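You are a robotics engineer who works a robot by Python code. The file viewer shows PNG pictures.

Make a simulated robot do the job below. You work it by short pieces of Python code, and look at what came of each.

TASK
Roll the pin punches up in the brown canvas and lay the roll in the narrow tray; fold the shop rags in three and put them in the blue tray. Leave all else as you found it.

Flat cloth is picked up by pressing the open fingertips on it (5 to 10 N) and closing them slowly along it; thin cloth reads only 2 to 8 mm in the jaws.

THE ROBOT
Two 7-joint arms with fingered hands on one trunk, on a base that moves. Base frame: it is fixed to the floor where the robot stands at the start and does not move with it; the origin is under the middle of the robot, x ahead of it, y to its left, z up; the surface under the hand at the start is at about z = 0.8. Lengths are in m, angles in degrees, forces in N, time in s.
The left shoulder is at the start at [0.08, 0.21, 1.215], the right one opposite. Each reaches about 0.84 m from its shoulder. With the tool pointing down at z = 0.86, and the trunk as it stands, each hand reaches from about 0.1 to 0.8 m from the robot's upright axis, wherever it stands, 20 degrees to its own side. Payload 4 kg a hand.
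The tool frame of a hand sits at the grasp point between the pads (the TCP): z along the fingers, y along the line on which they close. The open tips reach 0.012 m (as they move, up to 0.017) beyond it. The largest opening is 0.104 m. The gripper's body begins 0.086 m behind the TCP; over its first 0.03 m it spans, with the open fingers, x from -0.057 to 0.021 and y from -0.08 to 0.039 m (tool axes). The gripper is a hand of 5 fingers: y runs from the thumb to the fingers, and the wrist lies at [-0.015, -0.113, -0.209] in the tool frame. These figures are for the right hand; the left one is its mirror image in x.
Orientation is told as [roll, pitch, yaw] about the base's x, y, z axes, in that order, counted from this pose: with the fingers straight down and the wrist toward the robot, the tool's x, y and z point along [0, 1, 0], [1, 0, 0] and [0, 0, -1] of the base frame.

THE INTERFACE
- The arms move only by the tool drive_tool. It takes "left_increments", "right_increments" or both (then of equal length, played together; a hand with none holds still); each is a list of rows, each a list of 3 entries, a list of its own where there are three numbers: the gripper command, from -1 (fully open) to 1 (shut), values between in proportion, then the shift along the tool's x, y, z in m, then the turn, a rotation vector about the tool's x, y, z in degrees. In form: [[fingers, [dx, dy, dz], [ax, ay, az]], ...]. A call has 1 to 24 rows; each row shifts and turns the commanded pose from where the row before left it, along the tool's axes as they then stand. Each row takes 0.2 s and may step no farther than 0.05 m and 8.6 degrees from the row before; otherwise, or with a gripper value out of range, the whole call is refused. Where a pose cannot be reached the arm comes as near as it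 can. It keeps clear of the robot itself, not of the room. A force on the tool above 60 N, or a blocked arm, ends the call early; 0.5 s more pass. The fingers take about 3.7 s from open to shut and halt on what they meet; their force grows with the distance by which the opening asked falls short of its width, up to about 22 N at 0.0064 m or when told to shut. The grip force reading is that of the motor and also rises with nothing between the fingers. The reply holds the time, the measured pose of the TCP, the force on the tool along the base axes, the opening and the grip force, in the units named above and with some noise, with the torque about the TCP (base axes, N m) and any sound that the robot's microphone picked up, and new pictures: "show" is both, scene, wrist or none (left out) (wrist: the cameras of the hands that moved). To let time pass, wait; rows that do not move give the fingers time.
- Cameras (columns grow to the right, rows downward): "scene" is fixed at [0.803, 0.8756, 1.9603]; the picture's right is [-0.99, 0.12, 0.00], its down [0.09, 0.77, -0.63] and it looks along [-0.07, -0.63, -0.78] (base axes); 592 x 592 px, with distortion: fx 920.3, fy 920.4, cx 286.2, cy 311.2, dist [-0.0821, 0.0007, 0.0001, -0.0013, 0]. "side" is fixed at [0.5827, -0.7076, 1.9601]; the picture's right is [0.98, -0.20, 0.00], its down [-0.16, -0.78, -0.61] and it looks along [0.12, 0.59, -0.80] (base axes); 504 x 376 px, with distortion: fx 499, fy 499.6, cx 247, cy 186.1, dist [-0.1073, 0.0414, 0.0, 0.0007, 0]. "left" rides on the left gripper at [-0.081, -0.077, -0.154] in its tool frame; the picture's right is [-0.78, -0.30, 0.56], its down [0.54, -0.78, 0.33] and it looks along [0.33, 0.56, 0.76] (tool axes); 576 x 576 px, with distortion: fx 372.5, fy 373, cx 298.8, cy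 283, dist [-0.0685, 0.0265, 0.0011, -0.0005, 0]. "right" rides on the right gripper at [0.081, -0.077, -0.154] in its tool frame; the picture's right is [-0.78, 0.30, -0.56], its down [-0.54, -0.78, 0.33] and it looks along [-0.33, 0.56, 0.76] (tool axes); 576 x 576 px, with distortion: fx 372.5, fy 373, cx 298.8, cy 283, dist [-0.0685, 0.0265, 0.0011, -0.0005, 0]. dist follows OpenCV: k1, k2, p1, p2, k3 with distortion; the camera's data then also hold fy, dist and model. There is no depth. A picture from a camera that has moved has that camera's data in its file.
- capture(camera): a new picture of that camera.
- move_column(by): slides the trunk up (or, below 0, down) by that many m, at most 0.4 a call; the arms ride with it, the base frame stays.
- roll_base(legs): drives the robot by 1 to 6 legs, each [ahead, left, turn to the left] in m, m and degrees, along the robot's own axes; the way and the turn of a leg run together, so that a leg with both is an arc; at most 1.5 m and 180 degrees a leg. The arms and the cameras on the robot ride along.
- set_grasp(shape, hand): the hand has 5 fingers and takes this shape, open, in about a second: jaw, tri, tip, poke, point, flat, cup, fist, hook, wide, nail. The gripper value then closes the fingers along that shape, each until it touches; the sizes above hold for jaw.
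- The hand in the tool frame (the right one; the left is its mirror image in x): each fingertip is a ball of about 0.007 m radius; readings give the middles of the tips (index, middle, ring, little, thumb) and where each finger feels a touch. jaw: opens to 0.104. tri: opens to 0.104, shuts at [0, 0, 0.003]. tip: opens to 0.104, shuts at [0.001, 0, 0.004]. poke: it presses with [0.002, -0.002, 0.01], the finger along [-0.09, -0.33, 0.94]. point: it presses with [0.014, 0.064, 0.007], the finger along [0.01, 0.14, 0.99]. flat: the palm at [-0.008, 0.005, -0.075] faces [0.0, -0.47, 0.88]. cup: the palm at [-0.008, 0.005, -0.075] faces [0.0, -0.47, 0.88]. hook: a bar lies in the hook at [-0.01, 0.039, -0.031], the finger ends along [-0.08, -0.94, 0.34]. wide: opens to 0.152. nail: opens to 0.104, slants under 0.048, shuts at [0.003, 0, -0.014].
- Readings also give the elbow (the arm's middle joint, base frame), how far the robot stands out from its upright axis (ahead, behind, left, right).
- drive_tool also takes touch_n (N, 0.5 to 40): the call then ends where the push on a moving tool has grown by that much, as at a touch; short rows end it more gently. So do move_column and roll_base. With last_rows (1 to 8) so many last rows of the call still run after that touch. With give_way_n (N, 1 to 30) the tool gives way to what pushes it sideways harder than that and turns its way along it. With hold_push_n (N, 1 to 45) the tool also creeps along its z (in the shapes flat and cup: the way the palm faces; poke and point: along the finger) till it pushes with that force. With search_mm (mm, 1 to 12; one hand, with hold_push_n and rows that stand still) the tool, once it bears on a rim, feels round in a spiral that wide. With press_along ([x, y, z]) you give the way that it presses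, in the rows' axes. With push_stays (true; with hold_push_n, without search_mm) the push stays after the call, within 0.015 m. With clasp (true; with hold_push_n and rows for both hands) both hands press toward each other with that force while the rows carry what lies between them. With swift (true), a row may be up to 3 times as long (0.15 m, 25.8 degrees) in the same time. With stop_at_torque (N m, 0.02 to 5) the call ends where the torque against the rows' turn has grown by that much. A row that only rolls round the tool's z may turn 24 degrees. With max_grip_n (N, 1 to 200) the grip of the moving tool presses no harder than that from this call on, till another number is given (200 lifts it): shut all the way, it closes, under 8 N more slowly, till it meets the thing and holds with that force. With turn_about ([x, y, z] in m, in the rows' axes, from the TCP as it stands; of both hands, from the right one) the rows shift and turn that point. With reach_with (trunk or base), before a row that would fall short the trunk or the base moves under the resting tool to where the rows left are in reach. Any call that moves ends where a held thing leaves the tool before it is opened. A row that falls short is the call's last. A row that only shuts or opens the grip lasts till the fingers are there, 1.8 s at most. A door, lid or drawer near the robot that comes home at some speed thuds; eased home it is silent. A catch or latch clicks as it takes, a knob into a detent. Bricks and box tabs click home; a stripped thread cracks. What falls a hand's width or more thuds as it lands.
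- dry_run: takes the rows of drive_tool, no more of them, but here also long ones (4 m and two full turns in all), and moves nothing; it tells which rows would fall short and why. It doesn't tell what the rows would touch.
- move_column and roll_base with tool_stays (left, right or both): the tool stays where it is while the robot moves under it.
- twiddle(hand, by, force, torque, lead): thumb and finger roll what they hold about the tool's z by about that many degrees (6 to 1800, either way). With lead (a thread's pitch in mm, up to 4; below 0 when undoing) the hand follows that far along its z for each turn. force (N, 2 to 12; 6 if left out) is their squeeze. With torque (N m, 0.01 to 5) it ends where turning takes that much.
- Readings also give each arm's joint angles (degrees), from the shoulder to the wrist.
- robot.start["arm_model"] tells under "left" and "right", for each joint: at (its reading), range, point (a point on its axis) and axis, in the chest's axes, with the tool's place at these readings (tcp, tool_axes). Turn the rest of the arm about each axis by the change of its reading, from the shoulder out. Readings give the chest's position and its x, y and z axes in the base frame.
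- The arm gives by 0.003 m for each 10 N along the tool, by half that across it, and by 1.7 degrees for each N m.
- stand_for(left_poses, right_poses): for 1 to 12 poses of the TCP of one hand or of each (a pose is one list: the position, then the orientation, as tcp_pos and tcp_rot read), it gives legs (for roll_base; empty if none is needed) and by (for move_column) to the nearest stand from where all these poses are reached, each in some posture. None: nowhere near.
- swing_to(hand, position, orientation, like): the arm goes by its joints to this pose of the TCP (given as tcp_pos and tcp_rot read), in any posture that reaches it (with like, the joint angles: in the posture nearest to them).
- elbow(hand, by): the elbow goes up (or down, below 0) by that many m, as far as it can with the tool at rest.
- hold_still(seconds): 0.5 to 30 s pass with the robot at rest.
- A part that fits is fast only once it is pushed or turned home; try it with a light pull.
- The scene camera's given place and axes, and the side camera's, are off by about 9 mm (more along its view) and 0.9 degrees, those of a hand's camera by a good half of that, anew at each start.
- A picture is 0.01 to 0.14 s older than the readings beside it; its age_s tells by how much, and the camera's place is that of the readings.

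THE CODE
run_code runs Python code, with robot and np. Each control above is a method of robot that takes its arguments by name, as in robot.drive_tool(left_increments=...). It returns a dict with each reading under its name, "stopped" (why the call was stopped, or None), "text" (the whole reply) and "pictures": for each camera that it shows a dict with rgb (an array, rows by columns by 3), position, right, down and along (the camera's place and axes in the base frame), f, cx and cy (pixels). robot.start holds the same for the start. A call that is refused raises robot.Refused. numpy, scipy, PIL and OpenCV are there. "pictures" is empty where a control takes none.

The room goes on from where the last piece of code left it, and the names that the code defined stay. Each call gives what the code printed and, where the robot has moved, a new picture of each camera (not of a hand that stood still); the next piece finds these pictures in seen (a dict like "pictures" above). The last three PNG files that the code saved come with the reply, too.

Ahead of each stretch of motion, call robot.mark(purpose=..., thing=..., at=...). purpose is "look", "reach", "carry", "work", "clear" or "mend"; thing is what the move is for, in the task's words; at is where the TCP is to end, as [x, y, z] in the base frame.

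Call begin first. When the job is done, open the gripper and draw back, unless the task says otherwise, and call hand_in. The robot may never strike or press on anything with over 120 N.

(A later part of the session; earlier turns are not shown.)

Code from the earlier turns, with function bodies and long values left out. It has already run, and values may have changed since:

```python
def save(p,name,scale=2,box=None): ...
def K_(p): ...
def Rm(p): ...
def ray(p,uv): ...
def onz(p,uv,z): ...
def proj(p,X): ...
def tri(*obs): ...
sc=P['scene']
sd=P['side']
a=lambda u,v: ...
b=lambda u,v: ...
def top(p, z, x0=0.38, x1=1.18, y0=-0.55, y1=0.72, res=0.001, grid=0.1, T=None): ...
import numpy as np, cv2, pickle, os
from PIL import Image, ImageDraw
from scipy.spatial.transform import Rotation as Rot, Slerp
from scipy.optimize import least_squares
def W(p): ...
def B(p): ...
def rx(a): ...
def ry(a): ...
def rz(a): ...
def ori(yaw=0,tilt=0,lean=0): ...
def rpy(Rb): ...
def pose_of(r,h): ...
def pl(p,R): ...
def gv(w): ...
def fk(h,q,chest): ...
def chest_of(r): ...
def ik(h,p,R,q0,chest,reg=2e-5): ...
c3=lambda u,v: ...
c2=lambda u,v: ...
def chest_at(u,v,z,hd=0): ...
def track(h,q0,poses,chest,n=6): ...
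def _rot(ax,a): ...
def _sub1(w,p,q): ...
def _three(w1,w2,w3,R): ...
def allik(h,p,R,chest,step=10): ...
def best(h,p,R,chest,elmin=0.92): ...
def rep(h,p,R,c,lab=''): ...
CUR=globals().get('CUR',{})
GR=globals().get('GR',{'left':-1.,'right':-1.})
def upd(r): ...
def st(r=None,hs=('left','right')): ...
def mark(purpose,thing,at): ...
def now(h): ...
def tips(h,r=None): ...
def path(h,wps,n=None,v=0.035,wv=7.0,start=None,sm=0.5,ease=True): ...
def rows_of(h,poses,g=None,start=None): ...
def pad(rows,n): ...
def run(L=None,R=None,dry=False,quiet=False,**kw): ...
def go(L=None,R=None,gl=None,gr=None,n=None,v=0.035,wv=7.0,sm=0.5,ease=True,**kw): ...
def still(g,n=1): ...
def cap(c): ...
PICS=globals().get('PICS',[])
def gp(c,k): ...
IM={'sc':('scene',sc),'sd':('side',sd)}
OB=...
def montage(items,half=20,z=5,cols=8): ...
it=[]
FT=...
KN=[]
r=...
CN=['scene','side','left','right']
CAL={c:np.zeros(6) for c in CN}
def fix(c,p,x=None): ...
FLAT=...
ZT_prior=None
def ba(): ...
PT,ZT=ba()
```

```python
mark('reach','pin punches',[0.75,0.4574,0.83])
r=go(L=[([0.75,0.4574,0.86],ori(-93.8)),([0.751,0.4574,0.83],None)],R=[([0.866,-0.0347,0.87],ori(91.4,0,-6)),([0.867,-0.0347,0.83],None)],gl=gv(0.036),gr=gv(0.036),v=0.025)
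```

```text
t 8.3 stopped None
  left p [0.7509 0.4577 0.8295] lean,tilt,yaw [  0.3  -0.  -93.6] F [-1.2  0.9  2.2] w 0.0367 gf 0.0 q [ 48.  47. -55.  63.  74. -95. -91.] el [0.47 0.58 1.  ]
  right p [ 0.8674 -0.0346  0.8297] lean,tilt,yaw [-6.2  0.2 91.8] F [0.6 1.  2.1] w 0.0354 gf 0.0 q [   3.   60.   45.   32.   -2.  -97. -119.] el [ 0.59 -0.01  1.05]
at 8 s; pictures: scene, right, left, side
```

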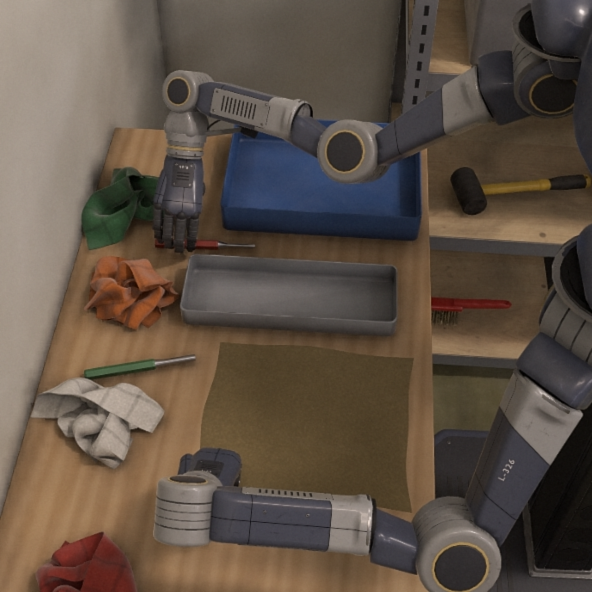

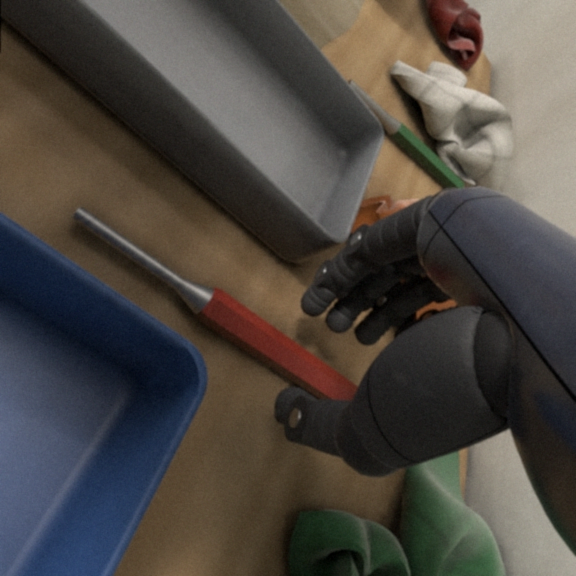

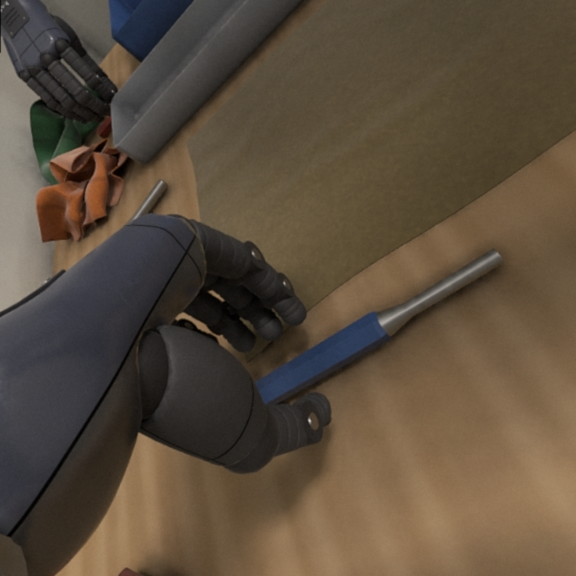

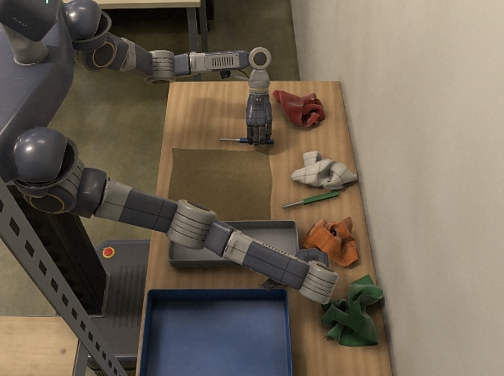

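```python
for c in seen: PICS.append((c,seen[c],dict(CUR)))
IM['r3']=('right',seen['right']);IM['l3']=('left',seen['left'])
for k,i in [('red_tip','r3'),('red_neck','r3'),('blue_tip','l3'),('blue_neck','l3'),('green_neck','r3')]:
    print(k,proj(fix(*IM[i]),W(PT[k])))
OB['red_tip']['r3']=(78,215);OB['red_neck']['r3']=(207,304);OB['blue_tip']['l3']=(499,258);OB['blue_neck']['l3']=(381,326);OB['green_neck']['r3']=(395,130)
PT,ZT=ba()
for k,v in PT.items(): print(k,v)
print(tips('left'),tips('right'))
```

```text
red_tip [[ 78.4945 215.7509]]
red_neck [[207.709  302.6371]]
blue_tip [[498.0235 255.328 ]]
blue_neck [[379.9709 325.2786]]
green_neck [[396.5922 128.8182]]
scene [ -2.    5.7 -11.9] [ 0.55  0.07 -0.01]
side [  1.2   5.6 -17.8] [ 0.06 -0.31 -0.27]
left [ 1.8 -3.1  3.4] [ 0.04 -0.01 -0.07]
right [-4.   2.2 15. ] [0.34 0.63 0.08]
table 0.8001987682547187 rms 0.6963989323124488 max 3.58238978684219
red_tip [ 0.7553 -0.0376  0.8084]
red_neck [ 0.8181 -0.0359  0.8085]
red_end [ 0.9256 -0.0335  0.8083]
blue_tip [0.6469 0.4647 0.8079]
blue_neck [0.7098 0.4603 0.8084]
blue_end [0.8171 0.4532 0.8084]
c_nr [0.4893 0.1771 0.802 ]
c_fl [0.7986 0.4264 0.802 ]
c_fr [0.7915 0.1648 0.8018]
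c_nl [0.4962 0.4397 0.802 ]
green_tip [0.8271 0.2003 0.8077]
green_neck [0.888  0.2168 0.8083]
green_end [0.9912 0.2445 0.8087]
gcorner [ 1.0369 -0.0156  0.8033]
b_nl [0.4688 0.7498 0.8003]
b_fl [1.0663 0.7414 0.8001]
blue_fl [ 0.8118 -0.0776  0.8579]
[[0.743  0.4331 0.8256]
 [0.7602 0.432  0.8261]
 [0.7759 0.4302 0.83  ]
 [0.7917 0.4272 0.841 ]
 [0.7524 0.4838 0.827 ]] [[ 0.8615 -0.0092  0.8245]
 [ 0.8781 -0.0094  0.8275]
 [ 0.8939 -0.0077  0.8334]
 [ 0.9071 -0.0059  0.8457]
 [ 0.8684 -0.0604  0.8274]]
at 8 s; pictures: none, as the robot has not moved
```

```python
mark('reach','pin punches',[0.751,0.4576,0.812])
r=go(L=[([0.751,0.4576,0.8115],ori(-93.8))],R=[([0.868,-0.0348,0.8125],ori(91.4,0,-4))],n=4)
r=run(still(1,1),still(1,1),max_grip_n=15)
print(tips('left'),tips('right'))
```

```text
t 9.3 stopped None
  left p [0.7513 0.4578 0.8122] lean,tilt,yaw [ -0.2   0.1 -94.1] F [-1.3 -0.7  0.5] w 0.0365 gf 0.0 q [ 46.  47. -55.  60.  74. -94. -94.] el [0.47 0.57 1.  ]
  right p [ 0.8689 -0.0349  0.8128] lean,tilt,yaw [-4.1 -0.  91.4] F [ 2.1 -0.7  2.5] w 0.0354 gf 0.1 q [   6.   62.   44.   24.   -3.  -93. -118.] el [ 0.6  -0.02  1.06]
  > right_touch: [[0.0104, 0.0259, 0.0123], -, -, -, -]
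t 11.2 stopped None
  left p [0.7513 0.4576 0.8134] lean,tilt,yaw [ -0.1   0.1 -94.2] F [-1.2 -1.6  3. ] w 0.0108 gf 11.7 q [ 46.  47. -55.  60.  74. -94. -94.] el [0.47 0.57 1.  ]
  right p [ 0.8686 -0.0347  0.8143] lean,tilt,yaw [-4.2  0.1 91.5] F [1.6 0.4 6.2] w 0.0095 gf 4.8 q [   6.   62.   44.   25.   -3.  -93. -118.] el [ 0.6  -0.02  1.06]
  > left_touch: [[-0.0068, 0.0079, 0.0059], [0.0106, 0.008, 0.0066], [0.0266, 0.005, 0.0028], -, [0.0001, -0.0102, 0.0053]]
  > right_touch: [[0.0066, 0.0071, 0.0071], [-0.0114, 0.0054, 0.0059], [-0.0273, 0.0028, 0.0032], -, [0.0006, -0.0085, 0.0055]]
[[0.7441 0.4463 0.8096]
 [0.7617 0.4451 0.8108]
 [0.778  0.4464 0.8132]
 [0.7933 0.4452 0.8254]
 [0.7523 0.4712 0.8112]] [[ 0.8637 -0.0237  0.8085]
 [ 0.8796 -0.0231  0.8113]
 [ 0.8958 -0.0256  0.816 ]
 [ 0.9111 -0.025   0.8291]
 [ 0.869  -0.0487  0.8113]]
at 11 s; pictures: scene, right, left, side
```

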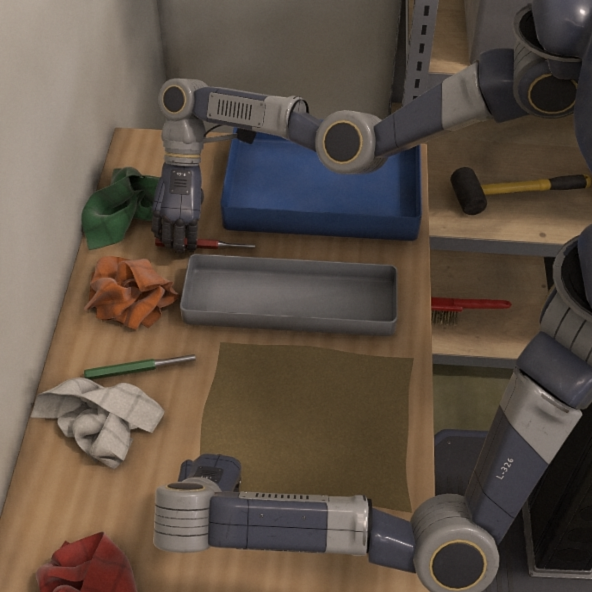

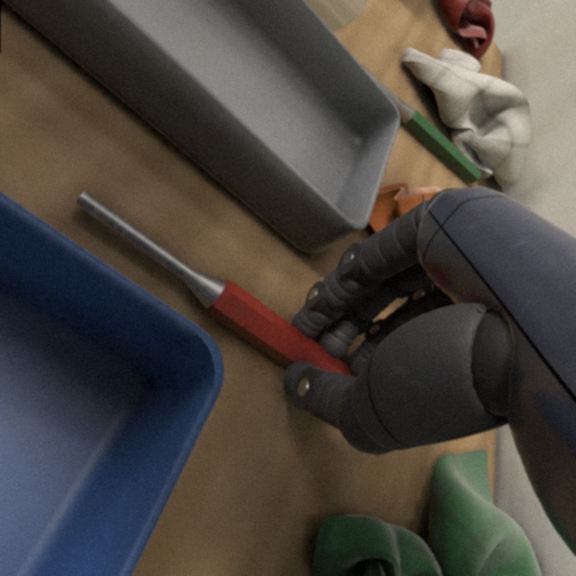

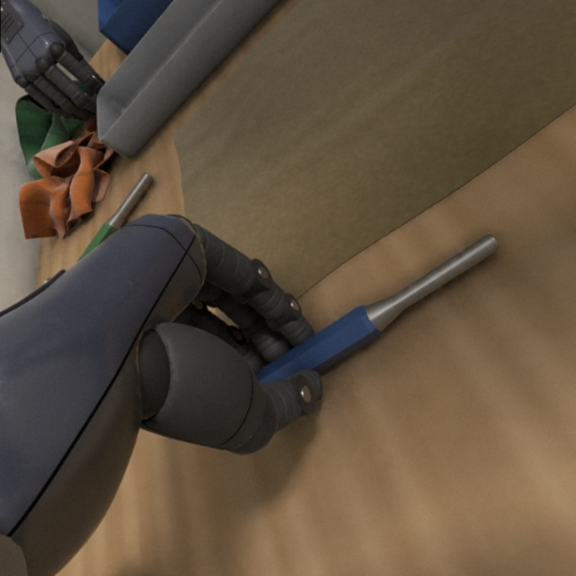

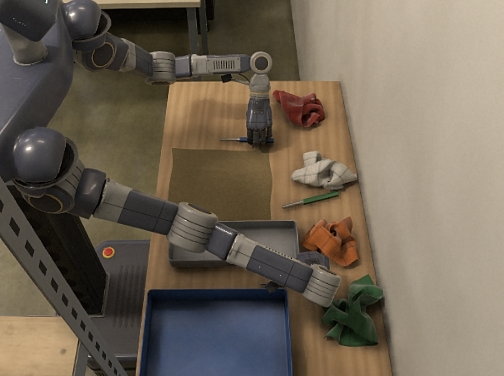

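```python
ZT=0.8005; ZT_prior=ZT
Lw=[([0.745,0.46,0.86],None),([0.60,0.54,0.88],ori(0))]
Rw=[([0.862,-0.035,0.90],None),([0.70,0.16,0.90],ori(30,0,-4)),([0.605,0.274,0.86],ori(0,0,-4)),([0.605,0.274,0.825],None)]
r=go(L=Lw,R=Rw,dry=True)
```

```text
DRY: every row is in reach
left fingertips at the last pose, as now bent (base frame): [[0.698, 0.413, 0.875], [0.701, 0.43, 0.876], [0.701, 0.446, 0.879], [0.704, 0.462, 0.891], [0.674, 0.424, 0.876]]
right fingertips at the last pose, as now bent (base frame): [[0.659, 0.163, 0.819], [0.655, 0.147, 0.821], [0.649, 0.132, 0.826], [0.646, 0.117, 0.839], [0.632, 0.162, 0.821]]
at 11 s; pictures: scene, side
```

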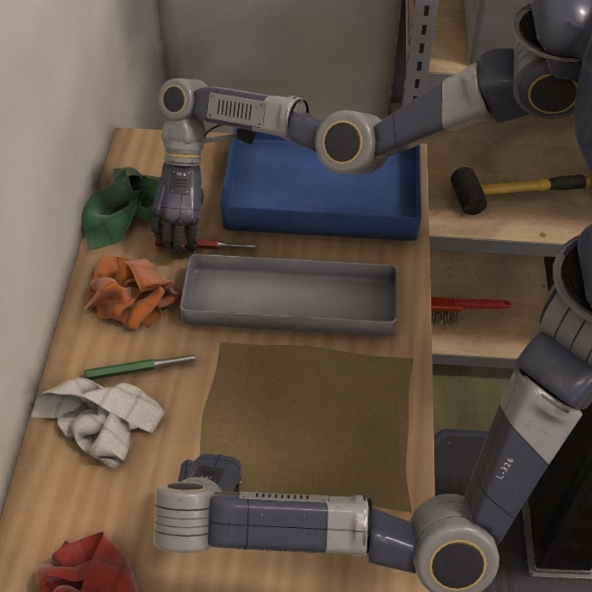

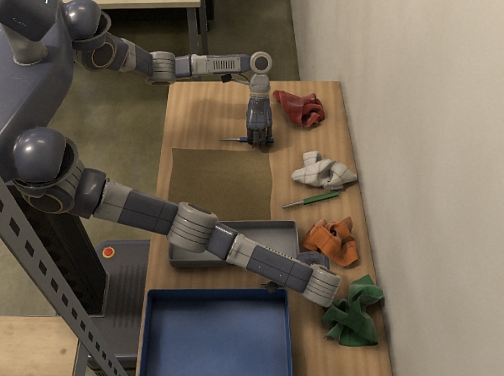

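```python
mark('carry','pin punches',[0.605,0.276,0.825])
Lw=[([0.745,0.46,0.86],None),([0.60,0.54,0.88],ori(-2))]
Rw=[([0.862,-0.035,0.90],None),([0.70,0.16,0.90],ori(30,0,-4)),([0.605,0.276,0.86],ori(-2,0,-4)),([0.605,0.276,0.825],None)]
r=go(L=Lw,R=Rw)
```

```text
t 12.4 stopped stopped in row 3 (right hand): the held thing left the tool; the commanded pose is now the measured one
  left p [0.7402 0.4627 0.8573] lean,tilt,yaw [ -0.2  -0.  -90.8] F [ 0.6 -1.2  1.6] w 0.0 gf 10.1 q [ 51.  48. -55.  70.  75. -98. -85.] el [0.46 0.59 1.  ]
  right p [ 0.8629 -0.0343  0.8818] lean,tilt,yaw [-3.8 -0.1 91.3] F [ 1.2  0.9 -1.1] w 0.0 gf 10.9 q [   1.   63.   46.   38.   -5. -105. -115.] el [0.6  0.   1.07]
  > stopped in row 3 (right hand): the held thing left the tool; the commanded pose is now the measured one
at 12 s; pictures: scene, right, left, side
```

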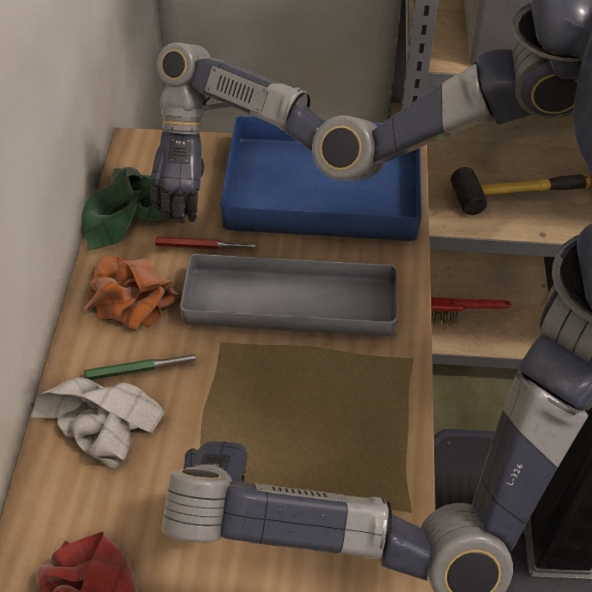

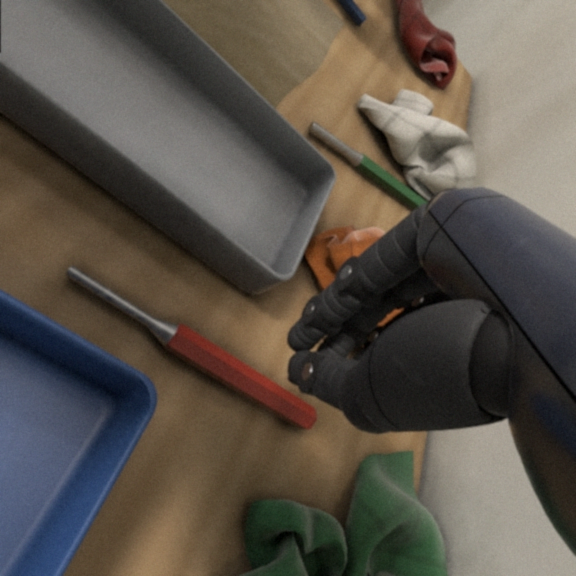

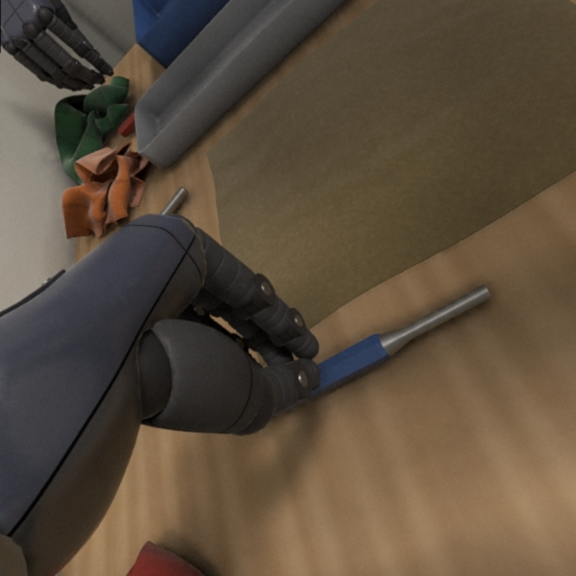

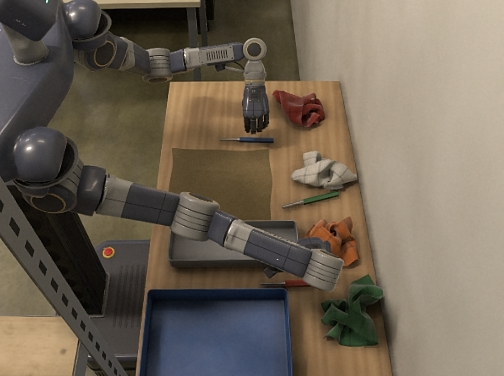

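```python
mark('mend','pin punches',[0.752,0.4576,0.845])
r=upd(robot.set_grasp(shape='nail',hand='left')); r=upd(robot.set_grasp(shape='nail',hand='right')); GR['left']=GR['right']=-1
print(r['text'])
def hp(c,p,uv,z): return B(onz(fix(c,p),uv,z))
print(hp('right',seen['right'],(71,272),0.808),hp('right',seen['right'],(176,338),0.808),hp('right',seen['right'],(308,418),0.808))
print(hp('left',seen['left'],(488,294),0.808),hp('left',seen['left'],(383,347),0.808))
```

```text
time_s: 14.6
left_tcp_pos: [0.8119, 0.3202, 0.8573]
left_tcp_rot: [-0.2, 0.0, -101.3]
left_wrist_force: [0.3, -1.5, 1.6]
left_ft_torque: [0.16, -0.08, 0.02]
left_gripper_width: 0.0961
left_finger_force: 0.1
left_shape: nail
left_fingertips: [[0.0003, 0.0573, 0.0031], [0.0095, -0.0038, -0.0474], [0.0247, -0.0068, -0.0548], [0.0356, -0.0079, -0.0604], [0.0003, -0.0588, 0.0009]]
left_joint angles: [51.2, 47.5, -55.2, 69.5, 75.2, -97.9, -85.3]
left_elbow: [0.559, 0.493, 1.005]
right_tcp_pos: [0.8418, -0.191, 0.8819]
right_tcp_rot: [-3.9, 0.1, 80.8]
right_wrist_force: [1.0, 0.9, -1.1]
right_ft_torque: [0.06, 0.15, 0.07]
right_gripper_width: 0.0986
right_finger_force: 0.1
right_shape: nail
right_fingertips: [[0.0023, 0.0581, 0.0033], [-0.0092, -0.0059, -0.0445], [-0.0245, -0.0074, -0.0539], [-0.0349, -0.0101, -0.0583], [-0.0004, -0.0577, 0.0019]]
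right_joint angles: [0.9, 63.2, 46.1, 38.6, -5.0, -105.4, -114.6]
right_elbow: [0.593, -0.109, 1.069]
trunk travel left (down, up): [-0.591, 0.249]
robot x, y, heading: [0.2922, 0.1487, -10.3]
stands out: [0.66, 0.27, 0.45, 0.41]
chest position: [0.2962, 0.1485, 1.2162]
chest axes: [[0.9839, -0.1785, -0.0031], [0.1785, 0.9839, -0.0004], [0.0032, -0.0001, 1.0]]
[ 0.7558 -0.0376  0.808 ] [ 0.8198 -0.0379  0.808 ] [ 0.9233 -0.0379  0.808 ]
[0.6474 0.4669 0.808 ] [0.71   0.4627 0.808 ]
at 15 s; pictures: scene, right, left, side
```

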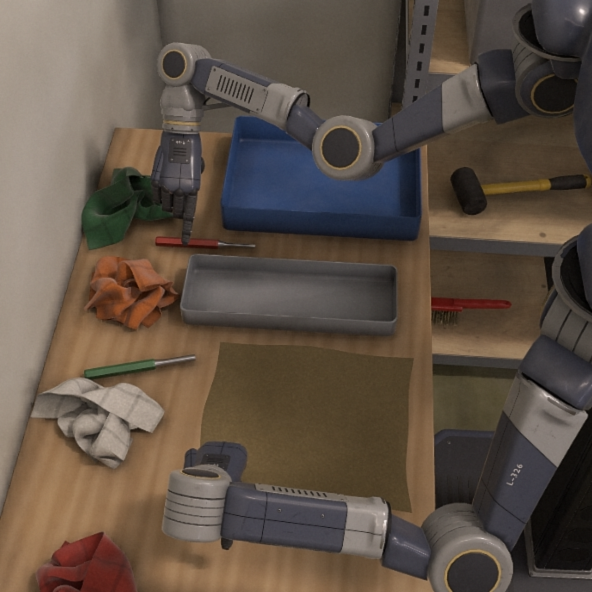

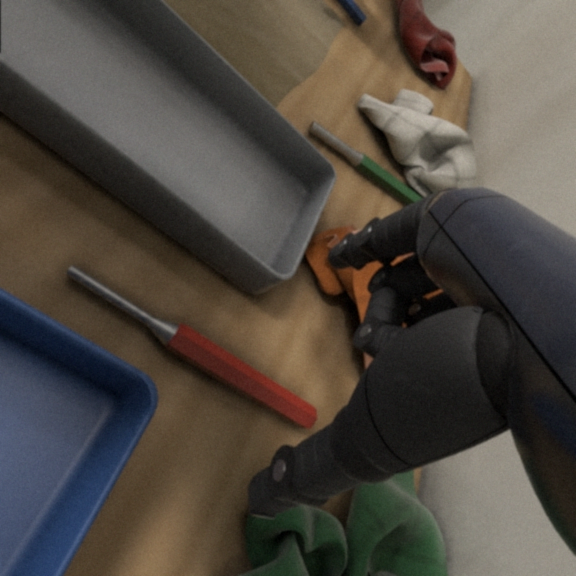

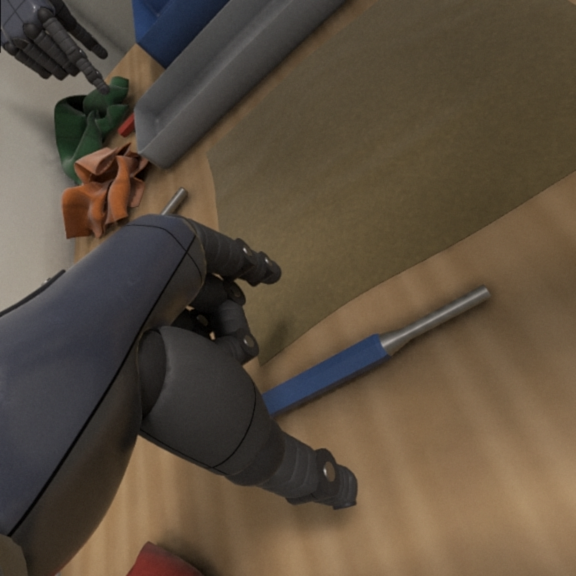

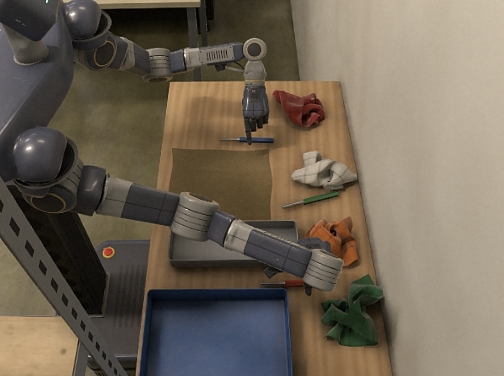

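```python
mark('mend','pin punches',[0.7525,0.4598,0.825])
r=go(L=[([0.7525,0.4598,0.83],ori(-93.8))],R=[([0.866,-0.038,0.865],ori(90,0,0))],gl=gv(0.027),gr=gv(0.027),n=9,quiet=True)
r=go(L=[([0.7525,0.4598,0.82],ori(-93.8))],R=[([0.867,-0.038,0.82],ori(90,0,0))],n=4)
print(CUR['left_fingertips'],CUR['right_fingertips']); print(tips('left')[[0,4]],tips('right')[[0,4]])
```

```text
t 19.7 stopped None
  left p [0.7523 0.4597 0.8201] lean,tilt,yaw [  0.2  -0.3 -94. ] F [-1.3  2.   0.6] w 0.0267 gf 0.1 q [ 47.  47. -56.  61.  74. -94. -93.] el [0.47 0.58 1.  ]
  right p [ 0.8669 -0.0379  0.8198] lean,tilt,yaw [ 0.5 -0.  89.7] F [0.4 1.8 2.3] w 0.0284 gf 0.0 q [   8.   65.   44.   18.   -6.  -93. -113.] el [ 0.61 -0.03  1.08]
[[-0.0018, 0.0208, -0.0136], [0.0095, -0.0038, -0.0474], [0.0247, -0.0068, -0.0548], [0.0373, -0.0079, -0.0616], [-0.0024, -0.0217, -0.0147]] [[0.0019, 0.0213, -0.0129], [-0.009, -0.0041, -0.0471], [-0.0255, -0.0073, -0.0551], [-0.0363, -0.0077, -0.0618], [0.0025, -0.0223, -0.0153]]
[[0.749  0.439  0.8336]
 [0.7514 0.4814 0.8349]] [[ 0.8652 -0.0165  0.8327]
 [ 0.8644 -0.0601  0.8351]]
at 20 s; pictures: scene, right, left, side
```

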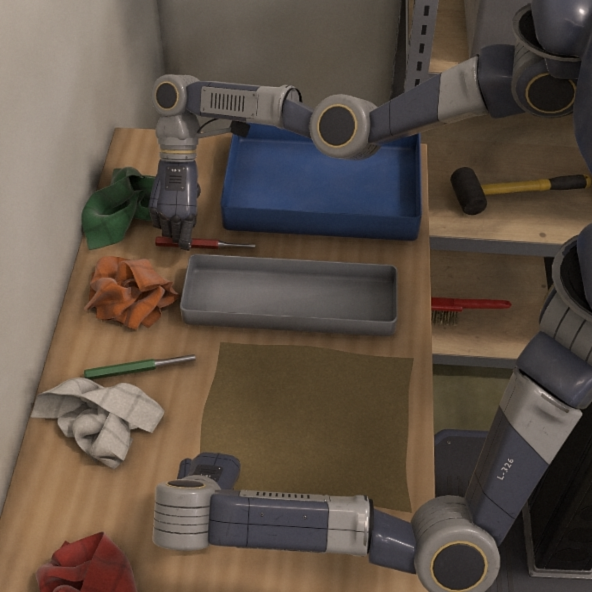

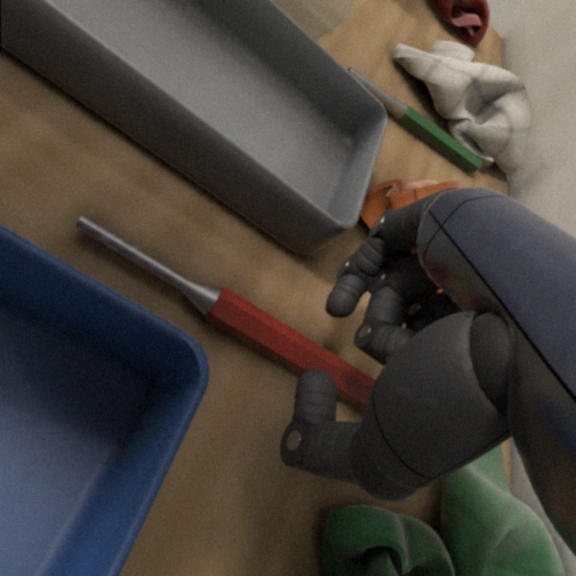

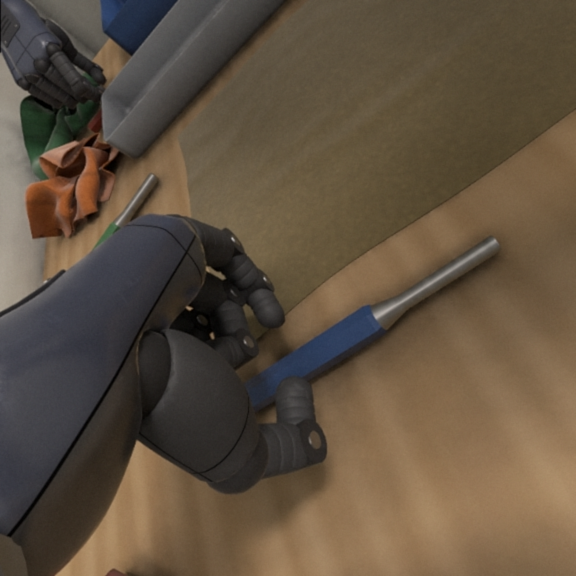

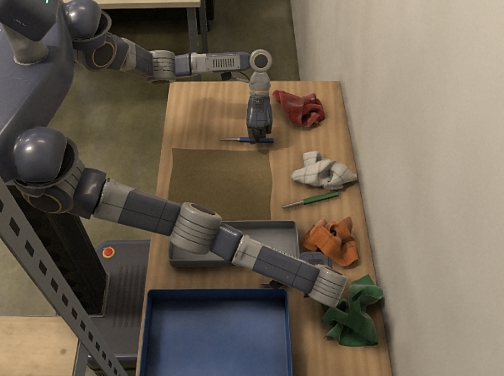

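```python
Lw=[([0.7545,0.4598,0.7975],ori(-93.8))];Rw=[([0.868,-0.0378,0.7975],ori(90,0,-5))]
go(L=Lw,R=[([0.868,-0.0378,0.79],ori(90,0,-5))],n=3,dry=True)
r=go(L=Lw,R=Rw,n=3)
r=run(still(gv(0.027),4),still(gv(0.027),4),hold_push_n=3)
print(tips('left')[[0,4]],tips('right')[[0,4]])
r=run(still(1,3),still(1,3),hold_push_n=3,max_grip_n=8)
print(tips('left')[[0,4]],tips('right')[[0,4]])
```

```text
DRY: every row is in reach
left fingertips at the last pose, as now bent (base frame): [[0.819, 0.296, 0.812], [0.835, 0.316, 0.845], [0.852, 0.315, 0.853], [0.864, 0.313, 0.86], [0.829, 0.336, 0.813]]
right fingertips at the last pose, as now bent (base frame): [[0.847, -0.174, 0.805], [0.85, -0.2, 0.838], [0.865, -0.205, 0.848], [0.874, -0.208, 0.856], [0.839, -0.216, 0.806]]
t 20.8 stopped None
  left p [0.7544 0.4599 0.7972] lean,tilt,yaw [  0.2   0.3 -94. ] F [-3.3  2.6  2. ] w 0.0267 gf 0.1 q [ 46.  46. -56.  57.  74. -92. -96.] el [0.47 0.57 1.  ]
  right p [ 0.8674 -0.038   0.7985] lean,tilt,yaw [-5.3 -0.1 90.1] F [1.9 0.8 1.3] w 0.0284 gf 0.2 q [   6.   60.   46.   26.   -4.  -91. -119.] el [ 0.59 -0.02  1.05]
t 21.8 stopped None
  left p [0.7546 0.4598 0.7965] lean,tilt,yaw [  0.2   0.2 -94. ] F [-2.9  2.4  2. ] w 0.0267 gf 0.1 q [ 46.  46. -56.  57.  74. -92. -96.] el [0.47 0.57 1.  ]
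  right p [ 0.8677 -0.0378  0.7966] lean,tilt,yaw [-5.2 -0.1 90.1] F [3.1 1.6 1.7] w 0.0284 gf 0.1 q [   6.   60.   46.   25.   -4.  -91. -119.] el [ 0.59 -0.02  1.05]
[[0.7514 0.4392 0.8102]
 [0.7537 0.4817 0.8111]] [[ 0.8646 -0.0165  0.8092]
 [ 0.8639 -0.0601  0.8116]]
t 24.2 stopped None
  left p [0.7543 0.4601 0.7977] lean,tilt,yaw [  0.2   0.2 -94. ] F [-2.1  1.5  3.6] w 0.0103 gf 7.7 q [ 46.  46. -56.  57.  74. -92. -96.] el [0.47 0.57 1.  ]
  right p [ 0.8677 -0.0377  0.7971] lean,tilt,yaw [-5.2 -0.1 90.1] F [1.4 1.  4.8] w 0.0119 gf 8.3 q [   6.   60.   46.   25.   -4.  -90. -119.] el [ 0.59 -0.02  1.05]
  > left_touch: [[-0.0028, 0.0079, -0.0101], -, -, -, [-0.0015, -0.0086, -0.0096]]
  > right_touch: [[0.0025, 0.008, -0.0106], -, -, -, [0.0021, -0.0076, -0.0114]]
[[0.7511 0.4488 0.8118]
 [0.7526 0.4741 0.8121]] [[ 0.8625 -0.0253  0.8106]
 [ 0.8637 -0.0513  0.813 ]]
at 24 s; pictures: scene, right, left, side
```

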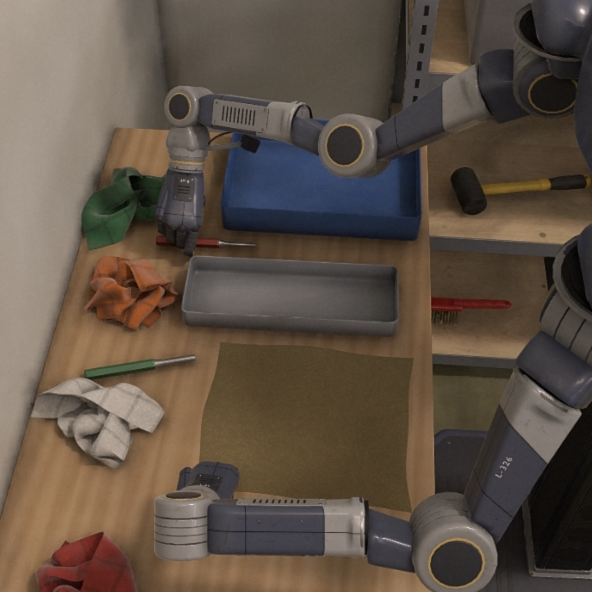

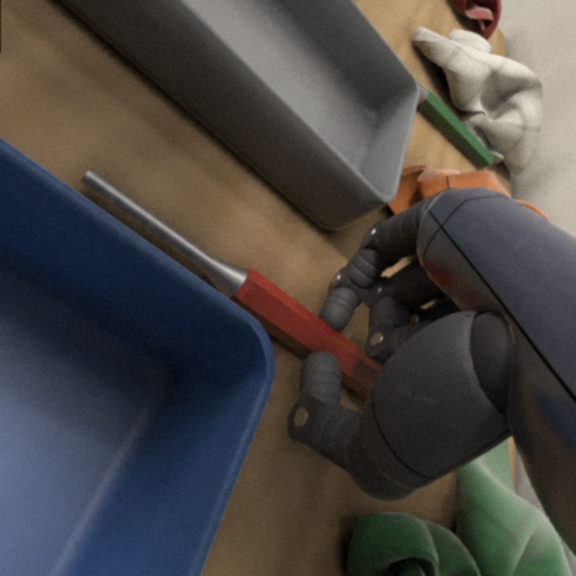

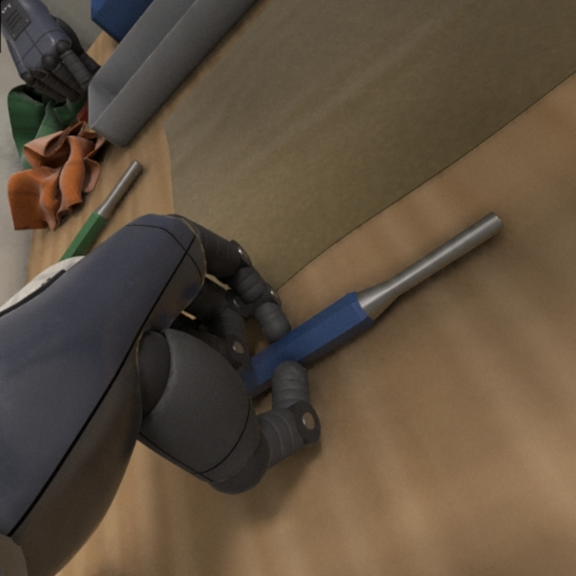

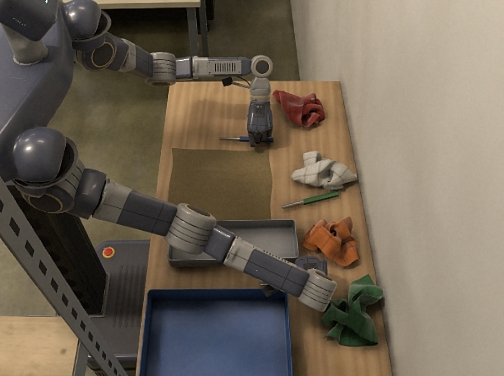

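```python
A=sc['rgb'].astype(float);Bi=seen['scene']['rgb'].astype(float)
Image.fromarray(np.clip(128+2*(Bi-A),0,255).astype(np.uint8)).resize((1184,1184)).save('a.png')
A=sd['rgb'].astype(float);Bi=seen['side']['rgb'].astype(float)
Image.fromarray(np.clip(128+2*(Bi-A),0,255).astype(np.uint8)).resize((1008,752)).save('b.png')
print(CUR['text'])
```

```text
time_s: 24.2
left_tcp_pos: [0.8255, 0.3149, 0.7977]
left_tcp_rot: [0.2, -0.2, -104.5]
left_wrist_force: [-1.8, 1.9, 3.6]
left_mean force: [-2.05, 1.75, 3.16]
left_ft_torque: [-0.37, -0.4, 0.44]
left_gripper_width: 0.0103
left_finger_force: 7.7
left_shape: nail
left_fingertips: [[-0.0023, 0.0115, -0.0141], [0.009, -0.0013, -0.0585], [0.0247, -0.0045, -0.0655], [0.0369, -0.0059, -0.0702], [-0.0026, -0.0138, -0.0145]]
left_touch: [[-0.0028, 0.0079, -0.0101], -, -, -, [-0.0015, -0.0086, -0.0096]]
left_joint angles: [45.9, 46.5, -55.5, 56.9, 73.7, -92.1, -96.4]
left_elbow: [0.57, 0.476, 1.002]
right_tcp_pos: [0.8463, -0.1952, 0.7971]
right_tcp_rot: [-5.2, 0.1, 79.6]
right_wrist_force: [1.6, 0.7, 4.8]
right_mean force: [1.62, 0.76, 4.65]
right_ft_torque: [-0.13, 0.2, 0.19]
right_gripper_width: 0.0119
right_finger_force: 8.3
right_shape: nail
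right_fingertips: [[0.0039, 0.0124, -0.0139], [-0.0088, -0.0032, -0.0565], [-0.0248, -0.0058, -0.0639], [-0.0374, -0.0059, -0.0698], [0.0026, -0.0136, -0.0162]]
right_touch: [[0.0025, 0.008, -0.0106], -, -, -, [0.0021, -0.0076, -0.0114]]
right_joint angles: [5.9, 59.9, 45.6, 24.9, -3.7, -90.5, -119.0]
right_elbow: [0.58, -0.129, 1.054]
left joints allow a turn about the tool's z of: [90.0, -200.0]
right joints allow a turn about the tool's z of: [210.0, -10.0]
trunk travel left (down, up): [-0.591, 0.249]
robot x, y, heading: [0.2922, 0.1487, -10.3]
stands out: [0.66, 0.27, 0.44, 0.41]
chest position: [0.2956, 0.1486, 1.2163]
chest axes: [[0.9839, -0.1786, -0.0026], [0.1786, 0.9839, -0.0004], [0.0027, -0.0001, 1.0]]
at 24 s; pictures: a.png, b.png
```

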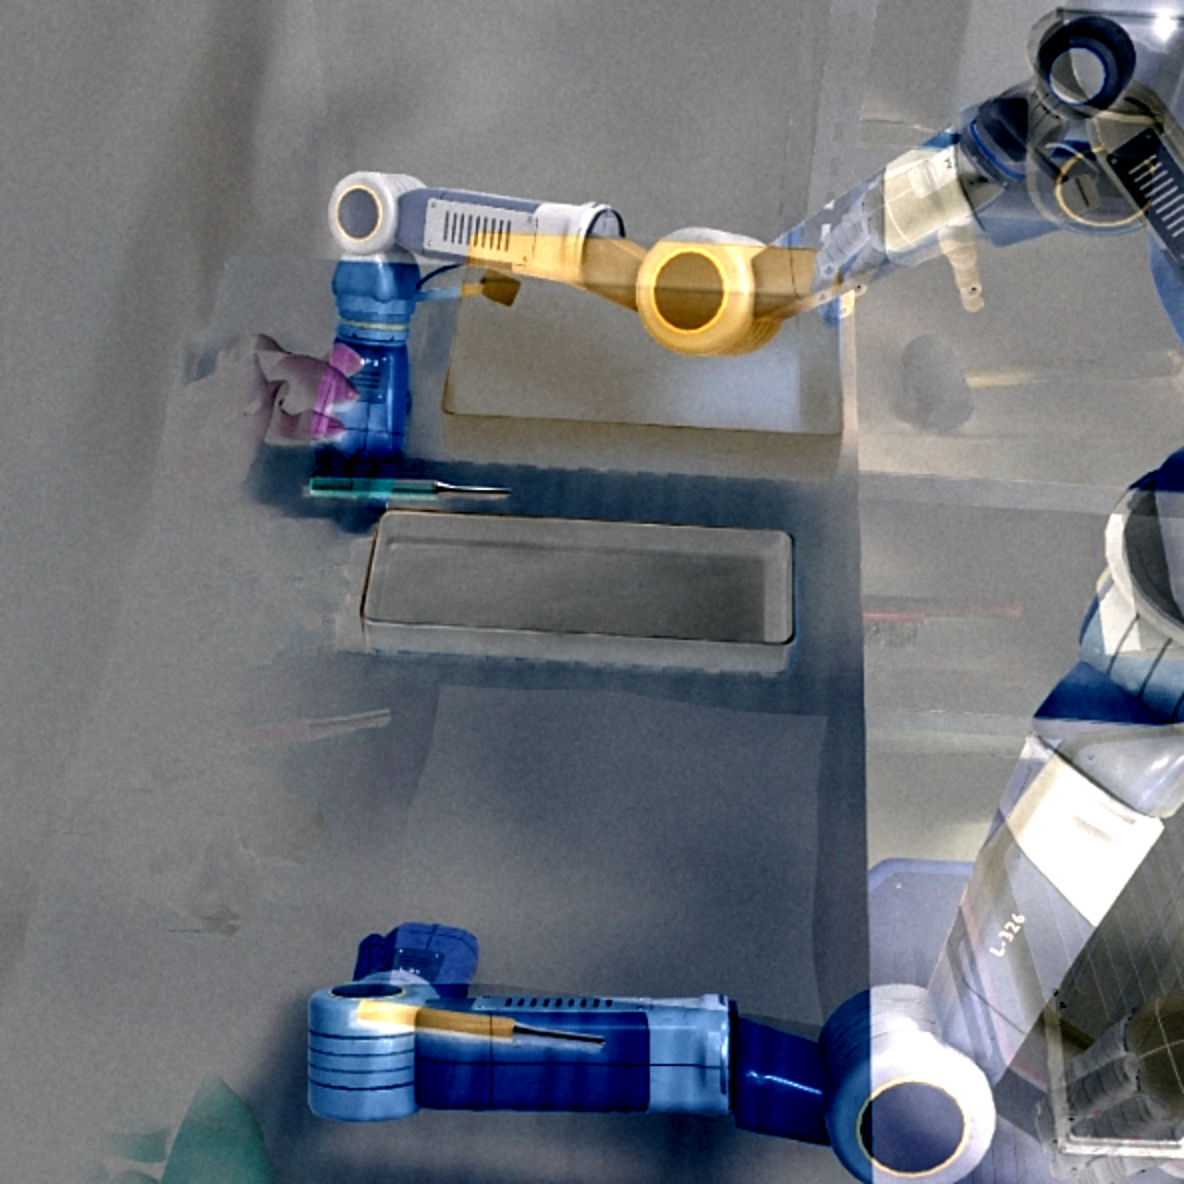

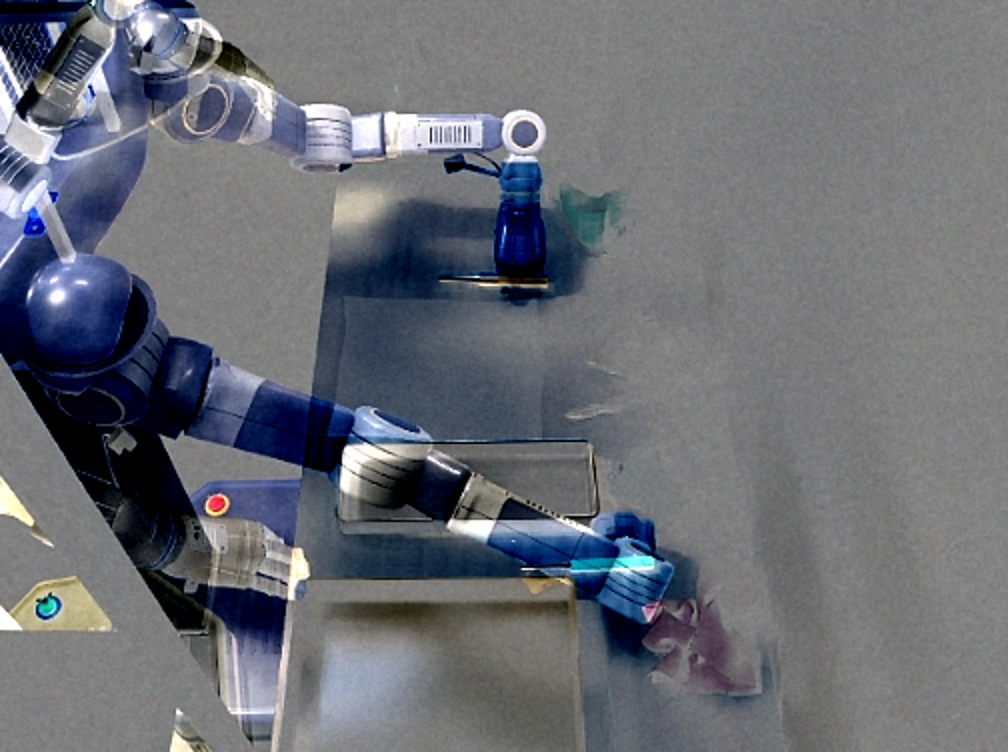

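```python
r=run(still(gv(0.024),1),still(gv(0.024),1),quiet=True)
r=go(L=[([0.7545,0.4602,0.7925],ori(-93.8,-1))],R=[([0.869,-0.0378,0.7925],ori(90,-2,-5))],n=2)
print(tips('left')[[0,4]],tips('right')[[0,4]])
r=run(still(gv(0.024),3),still(gv(0.024),3),hold_push_n=6)
print(tips('left')[[0,4]],tips('right')[[0,4]])
```

```text
t 26.6 stopped None
  left p [0.7545 0.4598 0.7937] lean,tilt,yaw [  0.   -1.  -93.5] F [-2.3  0.8  4.5] w 0.0243 gf 0.0 q [ 46.  46. -56.  57.  73. -91. -95.] el [0.47 0.57 1.  ]
  right p [ 0.8696 -0.0375  0.7935] lean,tilt,yaw [-5.3 -1.9 90.1] F [-0.3 -0.4  5.2] w 0.0246 gf 0.1 q [   5.   60.   45.   25.   -4.  -89. -118.] el [ 0.59 -0.02  1.05]
  > left_touch: [[-0.0071, 0.0142, -0.0071], -, -, -, -]
  > right_touch: [[0.0059, 0.0198, -0.0076], -, -, -, -]
[[0.7515 0.4402 0.8074]
 [0.753  0.4793 0.8103]] [[ 0.8653 -0.0183  0.8079]
 [ 0.8651 -0.057   0.8087]]
t 27.4 stopped None
  left p [0.7545 0.4598 0.7933] lean,tilt,yaw [  0.   -0.9 -93.4] F [-2.1  0.3  5.7] w 0.0246 gf 0.0 q [ 46.  46. -56.  57.  73. -91. -96.] el [0.47 0.57 1.  ]
  right p [ 0.8694 -0.0375  0.794 ] lean,tilt,yaw [-5.3 -1.8 90. ] F [ 0.1 -0.2  7.2] w 0.0238 gf 0.0 q [   5.   60.   45.   25.   -4.  -89. -118.] el [ 0.59 -0.02  1.05]
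  > left_touch: [[-0.0059, 0.0163, -0.0072], -, -, -, -]
  > right_touch: [[0.0058, 0.016, -0.0072], -, -, -, -]
[[0.7516 0.4402 0.807 ]
 [0.753  0.4794 0.8099]] [[ 0.8664 -0.0179  0.8078]
 [ 0.8648 -0.057   0.8092]]
at 27 s; pictures: scene, right, left, side
```

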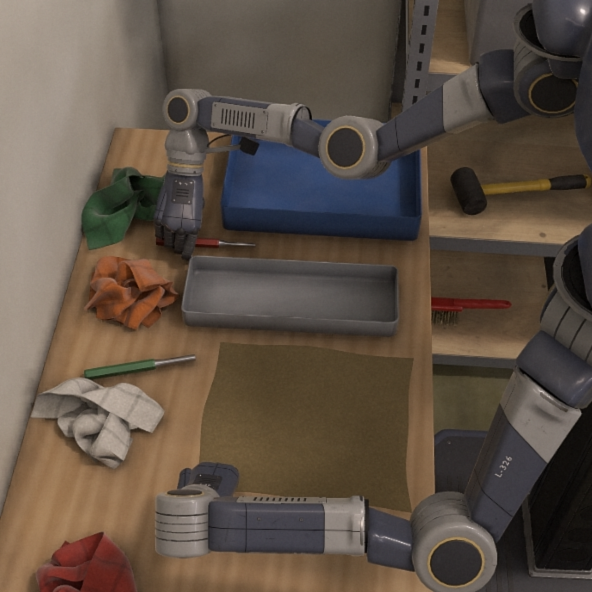

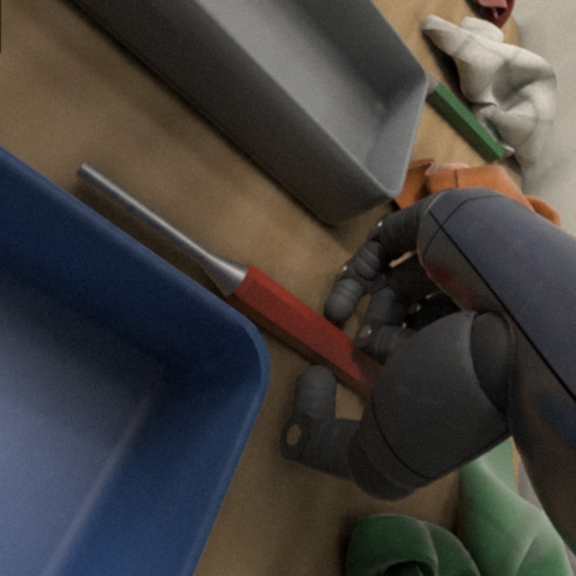

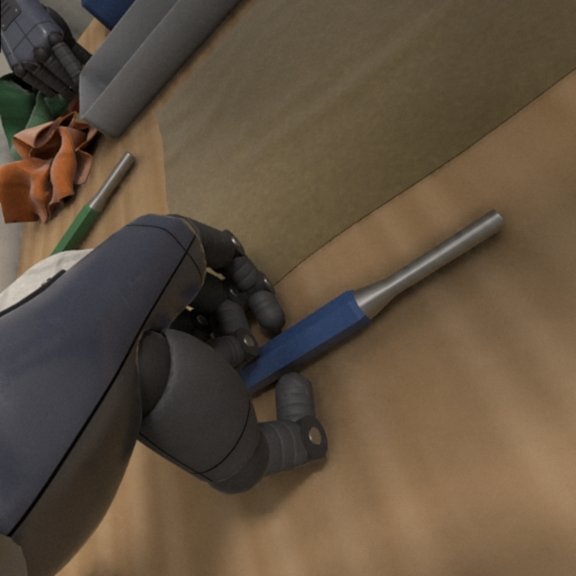

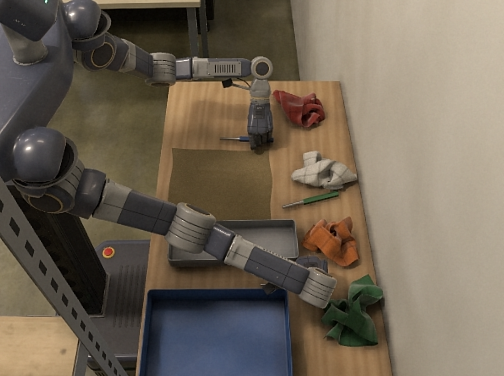

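```python
pL,_=now('left');pR,_=now('right')
Lr=rows_of('left',[(pL-[0,0,0.001],ori(-93.8,2.5))],gv(0.024))+still(1,3)
Rr=rows_of('right',[(pR-[0,0,0.0005],ori(90,0.5,-5))],gv(0.024))+still(1,3)
r=run(Lr,Rr,hold_push_n=6,max_grip_n=8)
print(tips('left')[[0,4]],tips('right')[[0,4]])
```

```text
t 29.7 stopped None
  left p [0.7545 0.4608 0.7926] lean,tilt,yaw [ -0.2   2.1 -94.2] F [-2.4  2.5  6.3] w 0.0127 gf 7.7 q [ 45.  47. -55.  54.  75. -92. -99.] el [0.48 0.57 1.  ]
  right p [ 0.8696 -0.0373  0.7932] lean,tilt,yaw [-4.8  0.5 90. ] F [0.5 0.6 6. ] w 0.0124 gf 7.7 q [   8.   61.   45.   21.   -4.  -89. -119.] el [ 0.6  -0.03  1.06]
  > left_touch: [[-0.0036, 0.0093, -0.0145], -, -, -, [-0.0023, -0.0103, -0.014]]
  > right_touch: [[0.0045, 0.0098, -0.012], -, -, -, [0.0029, -0.0095, -0.014]]
[[0.7503 0.4485 0.8071]
 [0.7518 0.4756 0.8086]] [[ 0.8647 -0.0258  0.8078]
 [ 0.8658 -0.0522  0.8084]]
at 30 s; pictures: scene, right, left, side
```

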